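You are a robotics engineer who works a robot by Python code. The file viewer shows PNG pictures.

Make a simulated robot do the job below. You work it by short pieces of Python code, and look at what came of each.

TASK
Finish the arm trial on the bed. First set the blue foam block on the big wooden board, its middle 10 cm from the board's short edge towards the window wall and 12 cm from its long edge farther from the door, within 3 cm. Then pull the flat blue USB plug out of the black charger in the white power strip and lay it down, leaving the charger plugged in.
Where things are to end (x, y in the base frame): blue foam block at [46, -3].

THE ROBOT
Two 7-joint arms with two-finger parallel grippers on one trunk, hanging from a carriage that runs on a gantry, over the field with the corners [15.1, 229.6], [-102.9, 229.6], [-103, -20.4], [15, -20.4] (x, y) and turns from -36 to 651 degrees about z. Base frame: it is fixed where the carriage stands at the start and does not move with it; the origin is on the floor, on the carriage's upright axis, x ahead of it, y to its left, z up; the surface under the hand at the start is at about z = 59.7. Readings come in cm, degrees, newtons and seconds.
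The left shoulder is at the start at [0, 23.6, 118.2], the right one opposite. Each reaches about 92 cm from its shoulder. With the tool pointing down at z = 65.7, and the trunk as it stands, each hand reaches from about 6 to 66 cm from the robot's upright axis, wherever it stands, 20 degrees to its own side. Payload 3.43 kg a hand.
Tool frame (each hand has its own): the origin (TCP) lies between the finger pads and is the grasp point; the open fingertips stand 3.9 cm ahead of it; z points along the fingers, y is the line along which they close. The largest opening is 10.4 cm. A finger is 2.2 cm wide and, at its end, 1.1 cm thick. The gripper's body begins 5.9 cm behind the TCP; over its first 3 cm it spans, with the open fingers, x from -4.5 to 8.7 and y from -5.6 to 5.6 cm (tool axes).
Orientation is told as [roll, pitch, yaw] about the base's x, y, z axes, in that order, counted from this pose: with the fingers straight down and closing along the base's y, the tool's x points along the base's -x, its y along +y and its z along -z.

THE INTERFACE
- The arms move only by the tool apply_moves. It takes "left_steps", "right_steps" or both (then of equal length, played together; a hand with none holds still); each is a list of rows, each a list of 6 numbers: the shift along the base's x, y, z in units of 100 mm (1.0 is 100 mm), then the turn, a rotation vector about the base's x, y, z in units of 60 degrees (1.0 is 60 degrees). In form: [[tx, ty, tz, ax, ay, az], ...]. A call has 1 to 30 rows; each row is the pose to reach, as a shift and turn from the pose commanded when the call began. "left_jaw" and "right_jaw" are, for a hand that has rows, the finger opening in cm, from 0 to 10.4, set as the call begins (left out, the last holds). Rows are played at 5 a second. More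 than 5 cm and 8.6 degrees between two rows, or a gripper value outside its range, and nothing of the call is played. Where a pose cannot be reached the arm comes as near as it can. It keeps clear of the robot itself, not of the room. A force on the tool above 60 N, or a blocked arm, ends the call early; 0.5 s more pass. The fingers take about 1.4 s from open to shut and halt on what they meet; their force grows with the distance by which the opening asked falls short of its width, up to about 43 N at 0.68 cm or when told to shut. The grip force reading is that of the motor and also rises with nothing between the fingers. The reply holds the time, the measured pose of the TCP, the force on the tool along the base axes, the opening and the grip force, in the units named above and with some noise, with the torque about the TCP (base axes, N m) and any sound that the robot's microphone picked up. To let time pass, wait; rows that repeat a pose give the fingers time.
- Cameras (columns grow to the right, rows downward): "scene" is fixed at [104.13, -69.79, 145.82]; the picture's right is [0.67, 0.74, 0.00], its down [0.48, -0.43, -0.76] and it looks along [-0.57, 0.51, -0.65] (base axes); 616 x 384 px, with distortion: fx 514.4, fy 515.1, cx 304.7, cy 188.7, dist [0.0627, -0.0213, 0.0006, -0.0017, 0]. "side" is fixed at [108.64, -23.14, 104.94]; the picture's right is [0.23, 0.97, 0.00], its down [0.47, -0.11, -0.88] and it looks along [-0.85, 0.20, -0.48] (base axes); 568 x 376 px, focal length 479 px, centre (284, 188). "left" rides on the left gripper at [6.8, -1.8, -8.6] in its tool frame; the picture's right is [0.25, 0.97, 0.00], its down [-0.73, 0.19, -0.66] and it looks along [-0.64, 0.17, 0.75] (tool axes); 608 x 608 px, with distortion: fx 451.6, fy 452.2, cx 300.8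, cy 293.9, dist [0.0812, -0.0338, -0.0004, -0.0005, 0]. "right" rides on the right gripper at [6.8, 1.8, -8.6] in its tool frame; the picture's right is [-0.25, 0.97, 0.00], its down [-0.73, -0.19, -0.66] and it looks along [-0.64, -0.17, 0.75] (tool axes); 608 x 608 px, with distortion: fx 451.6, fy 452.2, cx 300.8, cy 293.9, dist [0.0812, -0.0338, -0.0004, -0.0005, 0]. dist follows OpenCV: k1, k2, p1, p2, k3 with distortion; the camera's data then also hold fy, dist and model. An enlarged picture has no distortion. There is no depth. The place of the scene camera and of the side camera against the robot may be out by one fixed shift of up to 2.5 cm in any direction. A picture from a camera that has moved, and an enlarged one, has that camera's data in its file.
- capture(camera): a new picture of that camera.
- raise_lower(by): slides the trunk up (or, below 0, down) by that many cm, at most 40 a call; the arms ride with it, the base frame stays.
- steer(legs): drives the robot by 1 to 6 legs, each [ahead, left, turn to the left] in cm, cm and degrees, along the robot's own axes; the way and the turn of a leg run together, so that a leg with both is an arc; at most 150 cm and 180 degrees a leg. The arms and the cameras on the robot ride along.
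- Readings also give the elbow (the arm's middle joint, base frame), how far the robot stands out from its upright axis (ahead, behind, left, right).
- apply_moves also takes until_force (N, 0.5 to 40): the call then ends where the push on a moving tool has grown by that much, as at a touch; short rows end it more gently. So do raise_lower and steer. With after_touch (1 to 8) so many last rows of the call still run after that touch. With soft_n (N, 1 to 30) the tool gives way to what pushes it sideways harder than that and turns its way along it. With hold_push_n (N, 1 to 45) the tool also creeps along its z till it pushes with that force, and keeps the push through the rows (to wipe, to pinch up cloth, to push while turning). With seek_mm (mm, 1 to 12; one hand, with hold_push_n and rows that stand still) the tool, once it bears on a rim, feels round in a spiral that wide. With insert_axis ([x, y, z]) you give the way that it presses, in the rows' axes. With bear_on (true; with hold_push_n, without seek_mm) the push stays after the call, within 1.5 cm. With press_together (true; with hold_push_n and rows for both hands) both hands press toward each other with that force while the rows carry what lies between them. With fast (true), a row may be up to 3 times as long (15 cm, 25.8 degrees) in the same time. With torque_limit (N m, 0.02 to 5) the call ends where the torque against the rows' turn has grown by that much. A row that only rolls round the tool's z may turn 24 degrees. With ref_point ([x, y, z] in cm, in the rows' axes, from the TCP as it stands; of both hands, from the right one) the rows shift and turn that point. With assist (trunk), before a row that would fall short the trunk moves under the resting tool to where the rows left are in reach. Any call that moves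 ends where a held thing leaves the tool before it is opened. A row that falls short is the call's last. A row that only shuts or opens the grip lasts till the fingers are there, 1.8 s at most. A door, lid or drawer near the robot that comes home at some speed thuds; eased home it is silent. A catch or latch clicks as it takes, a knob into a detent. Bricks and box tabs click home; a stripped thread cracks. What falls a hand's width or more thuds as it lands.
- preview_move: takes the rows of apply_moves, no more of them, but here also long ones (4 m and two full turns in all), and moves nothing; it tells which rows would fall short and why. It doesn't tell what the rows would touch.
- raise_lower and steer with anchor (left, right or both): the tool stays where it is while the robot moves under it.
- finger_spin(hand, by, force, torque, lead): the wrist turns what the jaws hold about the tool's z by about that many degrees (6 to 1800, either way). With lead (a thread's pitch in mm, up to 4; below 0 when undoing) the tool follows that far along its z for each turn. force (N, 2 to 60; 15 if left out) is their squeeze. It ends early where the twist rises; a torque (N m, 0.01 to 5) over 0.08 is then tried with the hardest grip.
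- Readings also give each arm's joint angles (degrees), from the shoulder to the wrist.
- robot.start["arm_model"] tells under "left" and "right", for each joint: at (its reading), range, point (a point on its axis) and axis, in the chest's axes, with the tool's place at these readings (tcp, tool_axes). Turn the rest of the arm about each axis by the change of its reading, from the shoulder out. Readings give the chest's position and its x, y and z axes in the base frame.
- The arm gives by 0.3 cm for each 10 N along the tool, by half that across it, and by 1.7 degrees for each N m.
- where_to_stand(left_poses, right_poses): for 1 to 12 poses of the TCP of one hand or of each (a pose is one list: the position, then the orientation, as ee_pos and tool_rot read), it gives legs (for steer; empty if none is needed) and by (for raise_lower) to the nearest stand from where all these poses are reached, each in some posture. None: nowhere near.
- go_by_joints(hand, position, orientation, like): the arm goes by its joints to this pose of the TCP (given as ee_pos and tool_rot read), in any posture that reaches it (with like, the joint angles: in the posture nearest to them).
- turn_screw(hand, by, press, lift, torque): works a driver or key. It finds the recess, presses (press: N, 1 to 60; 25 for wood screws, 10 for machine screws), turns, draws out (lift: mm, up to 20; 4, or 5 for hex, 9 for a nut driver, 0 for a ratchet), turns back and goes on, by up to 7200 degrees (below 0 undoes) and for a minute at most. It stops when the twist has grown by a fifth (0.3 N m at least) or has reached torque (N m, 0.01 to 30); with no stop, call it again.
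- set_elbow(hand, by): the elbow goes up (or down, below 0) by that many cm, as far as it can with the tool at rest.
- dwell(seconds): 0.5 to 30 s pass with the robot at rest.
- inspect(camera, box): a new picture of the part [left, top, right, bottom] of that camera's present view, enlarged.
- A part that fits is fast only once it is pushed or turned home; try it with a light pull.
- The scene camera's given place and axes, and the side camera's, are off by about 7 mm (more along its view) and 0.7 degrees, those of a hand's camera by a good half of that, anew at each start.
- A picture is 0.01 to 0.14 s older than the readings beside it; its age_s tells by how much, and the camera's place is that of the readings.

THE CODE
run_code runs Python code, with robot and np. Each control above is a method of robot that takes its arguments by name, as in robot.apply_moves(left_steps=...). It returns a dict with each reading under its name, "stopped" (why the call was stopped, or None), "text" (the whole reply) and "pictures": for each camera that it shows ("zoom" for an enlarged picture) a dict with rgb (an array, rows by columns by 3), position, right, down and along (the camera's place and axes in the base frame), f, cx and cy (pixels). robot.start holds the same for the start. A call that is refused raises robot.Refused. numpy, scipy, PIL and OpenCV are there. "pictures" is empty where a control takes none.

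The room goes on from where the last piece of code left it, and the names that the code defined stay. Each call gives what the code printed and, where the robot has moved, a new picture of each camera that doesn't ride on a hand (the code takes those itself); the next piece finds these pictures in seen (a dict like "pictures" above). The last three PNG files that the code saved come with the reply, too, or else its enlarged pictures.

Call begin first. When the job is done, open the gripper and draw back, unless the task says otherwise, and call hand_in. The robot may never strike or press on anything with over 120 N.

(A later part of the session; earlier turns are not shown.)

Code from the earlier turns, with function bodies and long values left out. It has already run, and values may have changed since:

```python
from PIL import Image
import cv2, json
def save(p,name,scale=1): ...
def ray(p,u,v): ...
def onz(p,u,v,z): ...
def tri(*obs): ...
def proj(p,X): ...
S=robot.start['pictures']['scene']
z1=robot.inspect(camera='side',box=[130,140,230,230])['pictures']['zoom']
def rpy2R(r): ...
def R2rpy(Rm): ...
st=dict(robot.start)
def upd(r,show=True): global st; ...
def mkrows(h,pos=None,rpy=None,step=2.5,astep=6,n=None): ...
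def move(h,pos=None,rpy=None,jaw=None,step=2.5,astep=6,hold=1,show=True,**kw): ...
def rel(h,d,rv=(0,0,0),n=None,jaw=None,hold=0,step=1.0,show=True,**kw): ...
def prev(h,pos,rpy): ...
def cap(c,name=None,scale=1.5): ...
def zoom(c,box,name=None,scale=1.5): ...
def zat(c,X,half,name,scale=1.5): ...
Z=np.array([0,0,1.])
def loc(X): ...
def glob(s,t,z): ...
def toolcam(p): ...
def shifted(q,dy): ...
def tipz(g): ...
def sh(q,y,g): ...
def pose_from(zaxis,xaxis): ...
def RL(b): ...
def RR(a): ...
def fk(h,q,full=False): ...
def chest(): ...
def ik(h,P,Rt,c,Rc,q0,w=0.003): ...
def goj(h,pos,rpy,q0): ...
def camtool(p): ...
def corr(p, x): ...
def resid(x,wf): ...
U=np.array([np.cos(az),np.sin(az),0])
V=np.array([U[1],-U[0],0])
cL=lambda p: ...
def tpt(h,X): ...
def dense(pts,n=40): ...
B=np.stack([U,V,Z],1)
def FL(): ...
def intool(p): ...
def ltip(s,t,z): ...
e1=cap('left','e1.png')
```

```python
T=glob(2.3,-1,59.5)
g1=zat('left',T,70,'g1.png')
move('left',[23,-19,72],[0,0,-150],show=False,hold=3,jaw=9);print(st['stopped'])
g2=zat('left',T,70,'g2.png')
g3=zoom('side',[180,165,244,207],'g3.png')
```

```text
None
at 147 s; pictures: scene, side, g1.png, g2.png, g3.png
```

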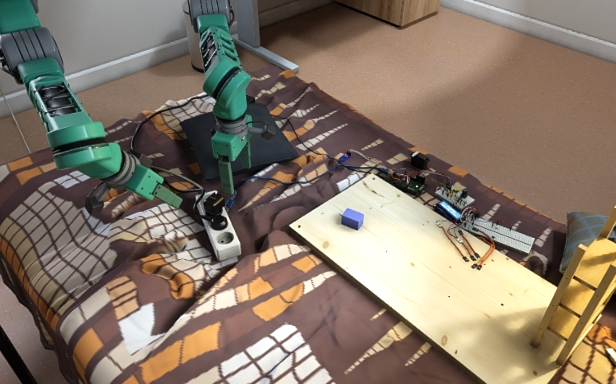

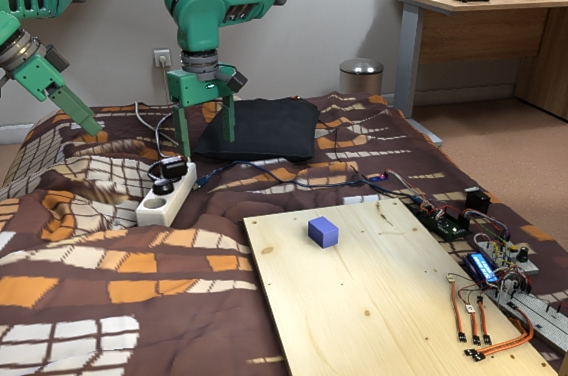

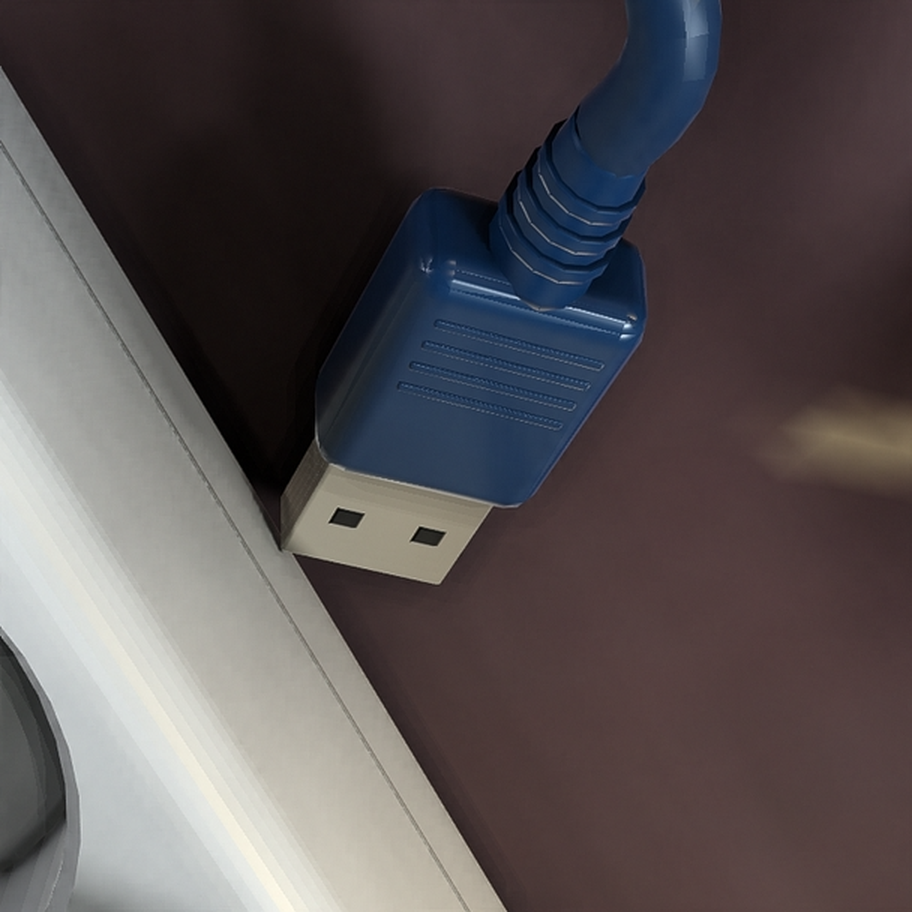

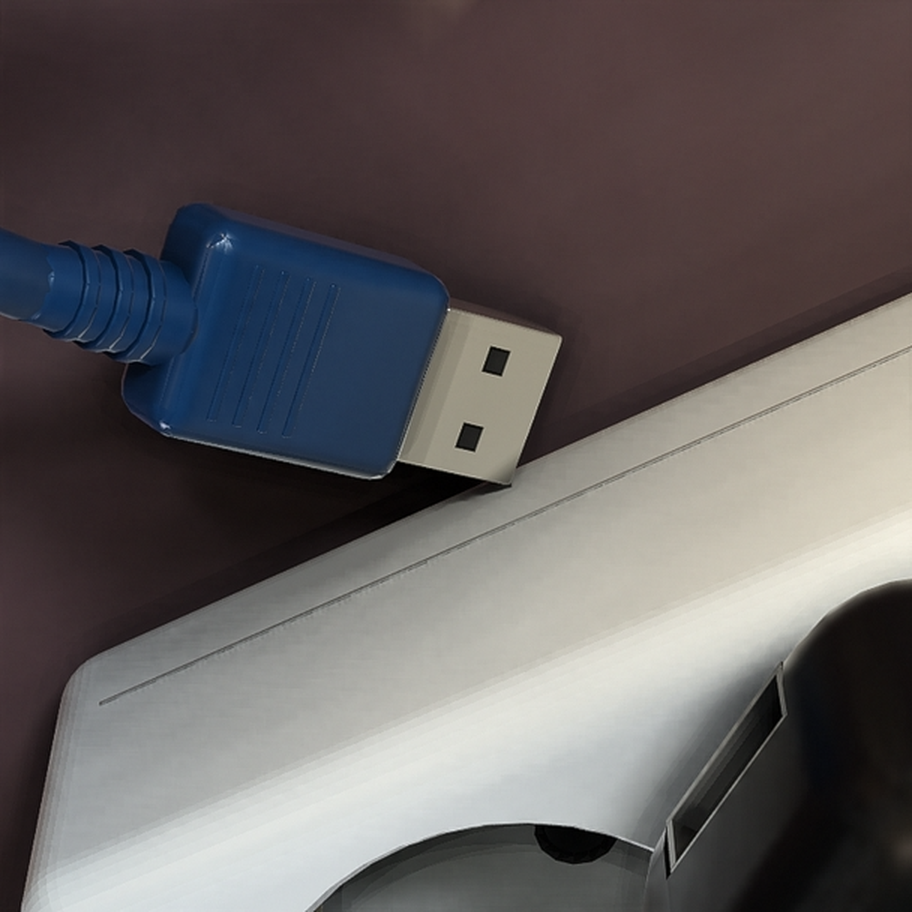

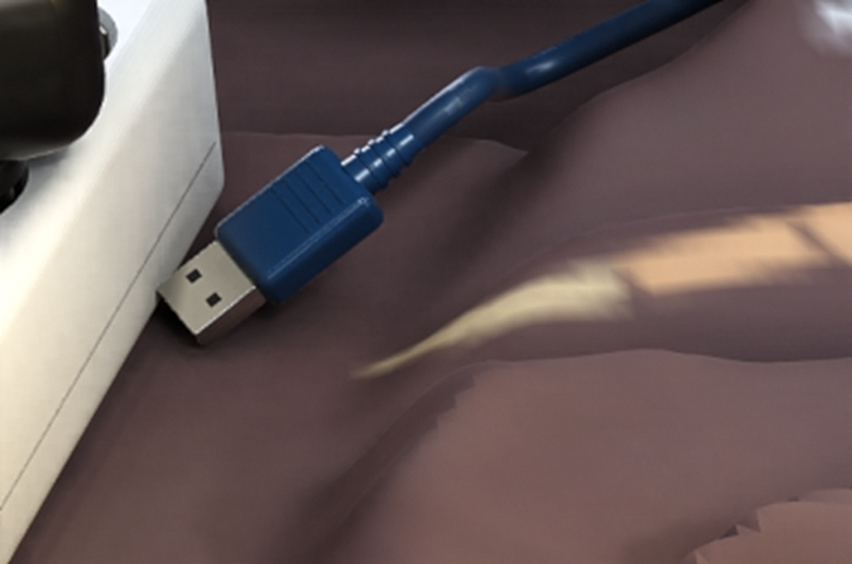

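```python
PP={}
for k,a,b in (('noseL',(285,547),(510,484)),('noseR',(441,584),(561,337)),('hL',(346,518),(469,437)),('hR',(428,537),(495,361)),('g1l',(435,324),(209,420)),('g1r',(603,366),(261,266)),('g4l',(399,386),(287,435)),('g4r',(562,426),(336,284))):
    X,e=tri((cL(g1),a[0]/1.5,a[1]/1.5),(cL(g2),b[0]/1.5,b[1]/1.5));PP[k]=X;print(k,X,loc(X),e)
ax=(PP['g1l']+PP['g1r']-PP['noseL']-PP['noseR'])/2;print('axis',ax@B,np.degrees(np.arcsin(ax[2]/np.linalg.norm(ax))))
print('lat',(PP['g1r']-PP['g1l'])@B)
```

```text
noseL [ 20.6  -22.63  59.57] [ 1.11 -1.01 59.57] [0.01, 0.01]
noseR [ 21.63 -22.17  59.31] [ 1.29  0.1  59.31] [0.01, 0.01]
hL [ 20.73 -22.08  59.75] [ 1.61 -0.75 59.75] [0.01, 0.01]
hR [ 21.25 -21.84  59.62] [ 1.7  -0.18 59.62] [0.01, 0.01]
g1l [ 20.01 -20.23  61.04] [ 3.58 -0.96 61.04] [0.02, 0.02]
g1r [ 21.   -19.81  60.74] [ 3.73  0.1  60.74] [0.01, 0.01]
g4l [ 20.18 -20.79  60.72] [ 3.   -0.94 60.72] [0.01, 0.01]
g4r [ 21.16 -20.36  60.44] [ 3.16  0.11 60.44] [0.01, 0.01]
axis [2.46 0.03 1.45] 30.547729628072528
lat [ 0.15  1.06 -0.3 ]
at 147 s; pictures: none, as the robot has not moved
```

```python
print('streak tip',[ (loc(t[0]),t[1]) for t in [tri((cL(g1),775/1.5,455/1.5),(cL(g2),435/1.5,25/1.5))]])
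se=tri((cL(g2),100/1.5,704/1.5),(cL(e1),273/1.5,108/1.5));print('seam end',loc(se[0]),se[1])
# wall plane through the seam: z of the visible lower edge
s2=onz(cL(g2),900/1.5,353/1.5,se[0][2]);d=s2-se[0];n=np.cross(d,Z);n/=np.linalg.norm(n)
for uv in((500,468),(300,560),(800,340)):
    o,dd=ray(cL(g2),uv[0]/1.5,uv[1]/1.5);X=o+dd*((se[0]-o)@n)/(dd@n);print('lower edge',loc(X))
a=(PP['g1l']+PP['g1r']-PP['noseL']-PP['noseR']);a/=np.linalg.norm(a);l=PP['g1r']-PP['g1l'];l/=np.linalg.norm(l);up=np.cross(l,a)
print('lowest corner',loc(PP['noseR']-0.45*up),'dist to wall L',(PP['noseL']-se[0])@n)
im=np.array(g3['rgb']).astype(float);Image.fromarray(np.clip(255*(im/255)**0.55,0,255).astype(np.uint8)[120:300,60:330]).resize((1080,720),Image.LANCZOS).save('m.png')
```

```text
streak tip [(array([ 3.25,  1.68, 59.33]), [0.01, 0.01])]
seam end [ 3.11 -4.27 59.6 ] [0.07, 0.07]
lower edge [ 1.   -1.32 58.7 ]
lower edge [ 2.04 -2.78 58.79]
lower edge [-0.48  0.75 58.73]
lowest corner [ 1.51 -0.04 58.94] dist to wall L -0.26387553855016577
at 147 s; pictures: m.png
```

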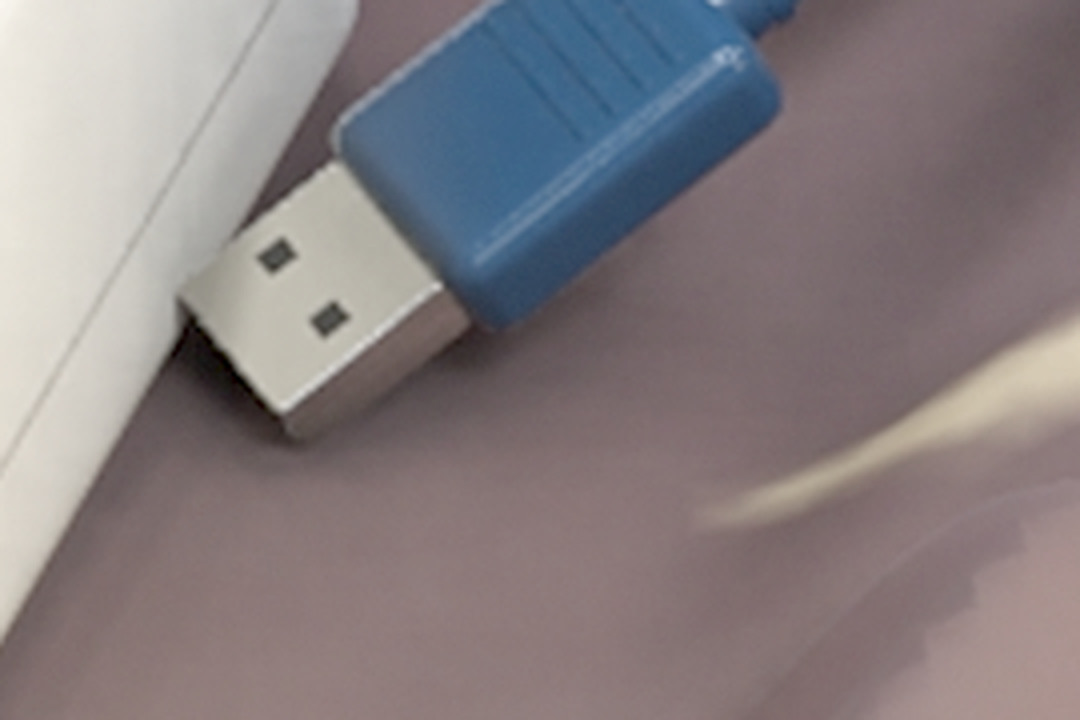

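```python
move('left',[22,-14,80],[0,0,-90],show=False,jaw=10.4);print(st['stopped'])
move('left',[18,-2,85],[0,0,-80],show=False);print(st['stopped'])
move('right',[22,-46,83],[0,-25,100],show=False,jaw=10.4);print(st['stopped'])
upd(robot.dwell(seconds=4))
h1=robot.inspect(camera='side',box=[130,140,230,230])['pictures']['zoom']
Image.fromarray(np.hstack([z1['rgb'],h1['rgb']]).astype(np.uint8)).resize((1704,564)).save('cmp.png')
h3=zoom('side',[180,165,244,207])
print('plug picture change',np.abs(cv2.GaussianBlur(h3['rgb'],(0,0),2).astype(float)-cv2.GaussianBlur(g3['rgb'],(0,0),2)).mean())
Image.fromarray(np.hstack([g3['rgb'],h3['rgb']]).astype(np.uint8)).save('cmp2.png')
s=cap('scene');dd=np.abs(s['rgb'].astype(float)-S['rgb']).max(2)
Image.fromarray(np.clip(dd*3,0,255).astype(np.uint8)).resize((1232,768)).save('diff.png')
```

```text
None
None
None
t 156.6 stopped None
  left [18.14 -1.93 84.86] [ -0.2   0.  -80.2] F [-0.1 -0.8 -1. ] T [0.01 0.01 0.03] gap 10.4 gf 0.1 elb [-18.   4.  97.]
  right [ 21.93 -46.01  82.91] [ -0.2 -25.  100.3] F [ 0.4 -0.2  0. ] T [-0.03  0.03  0.01] gap 10.34 gf 0.0 elb [-13. -44.  97.]
plug picture change 0.4565571621216662
at 157 s; pictures: scene, side, cmp.png, cmp2.png, diff.png
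```

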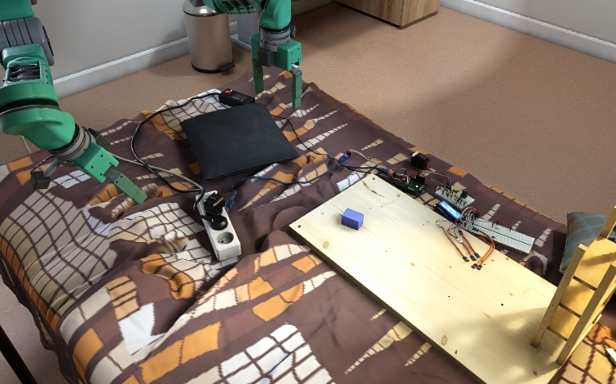

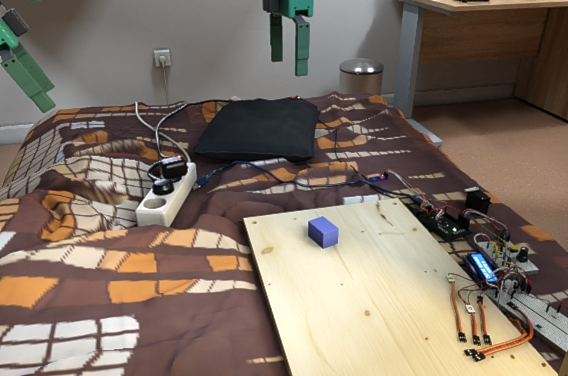

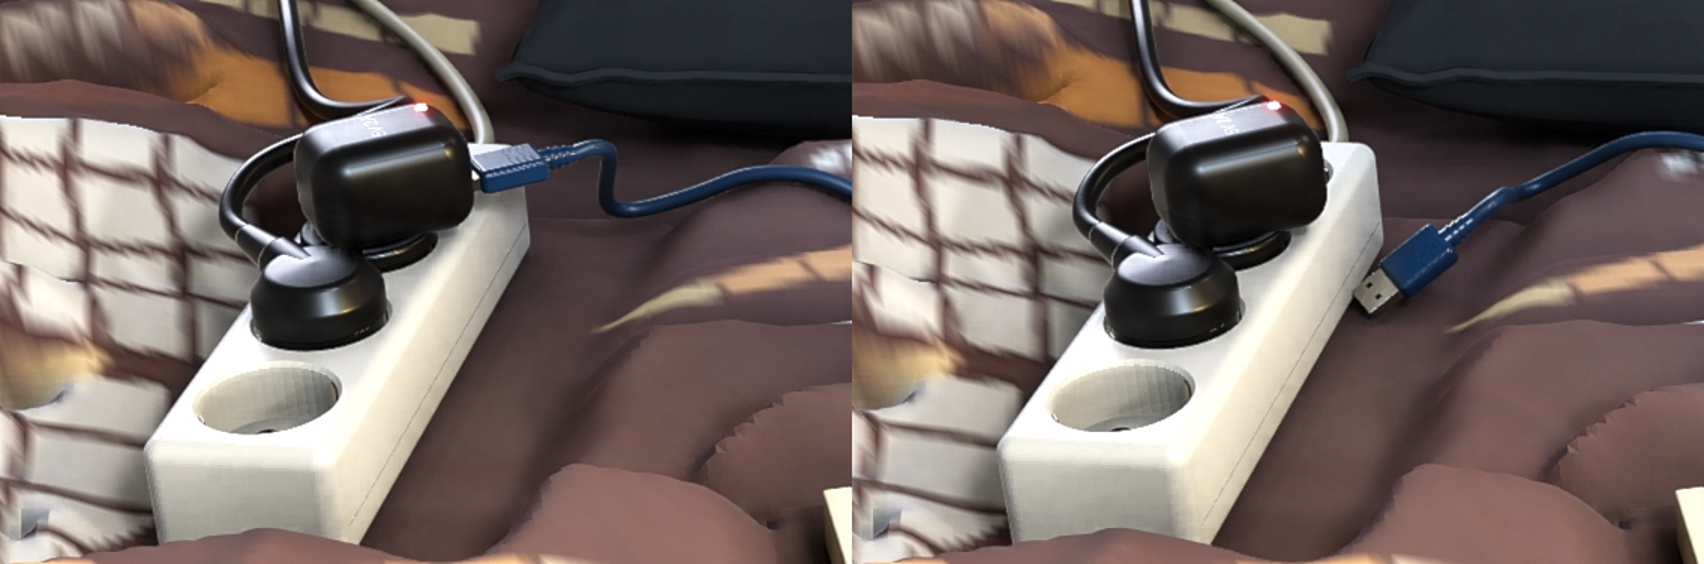

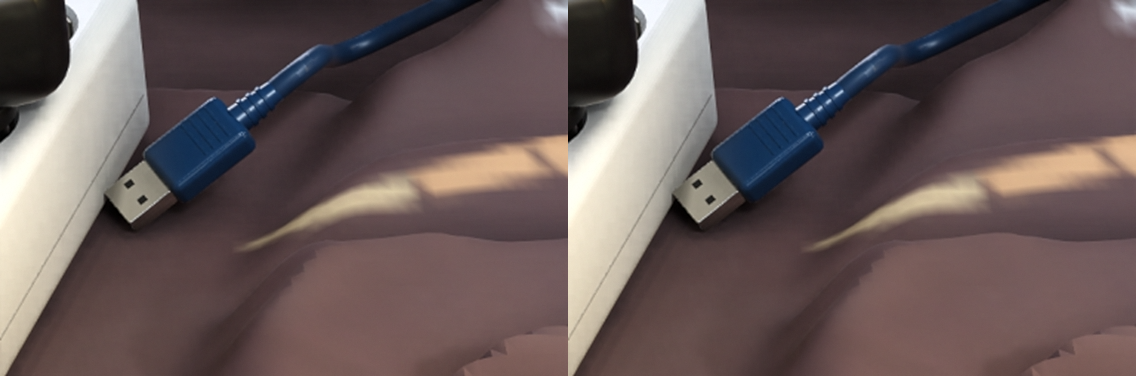

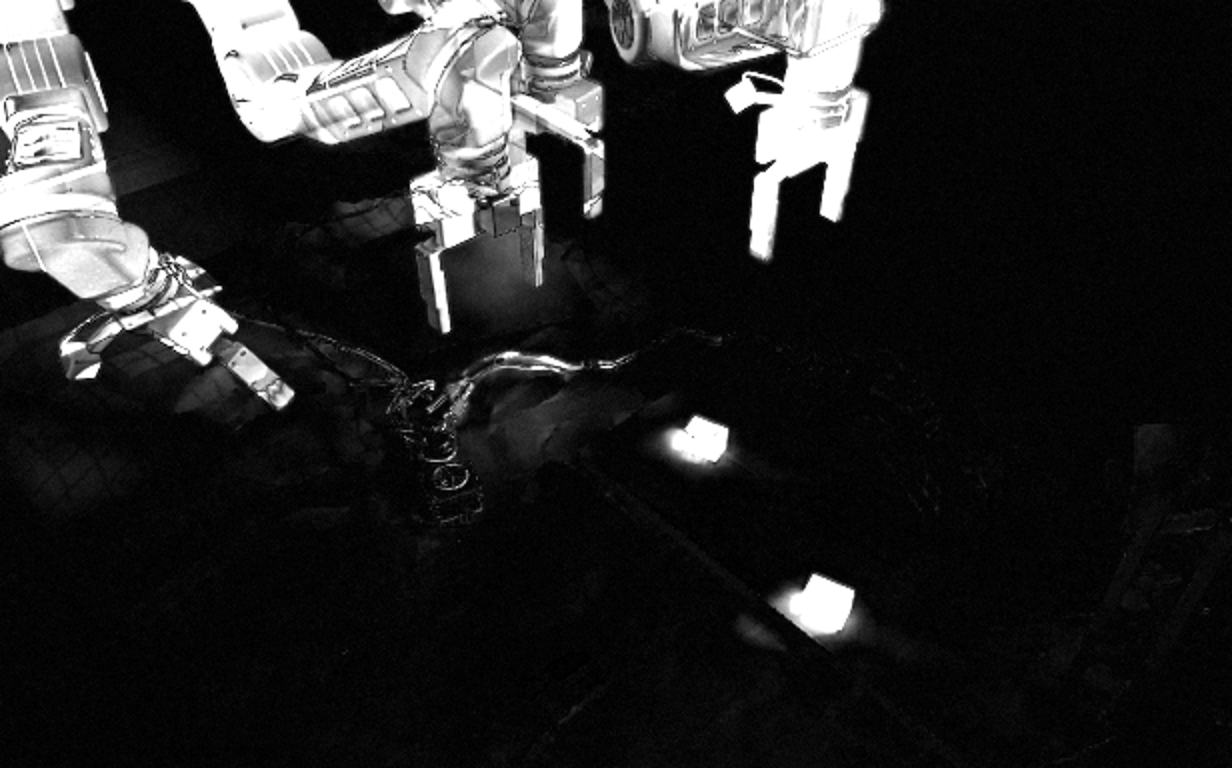

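Request:
hand_in()

```text
Handed in.
```

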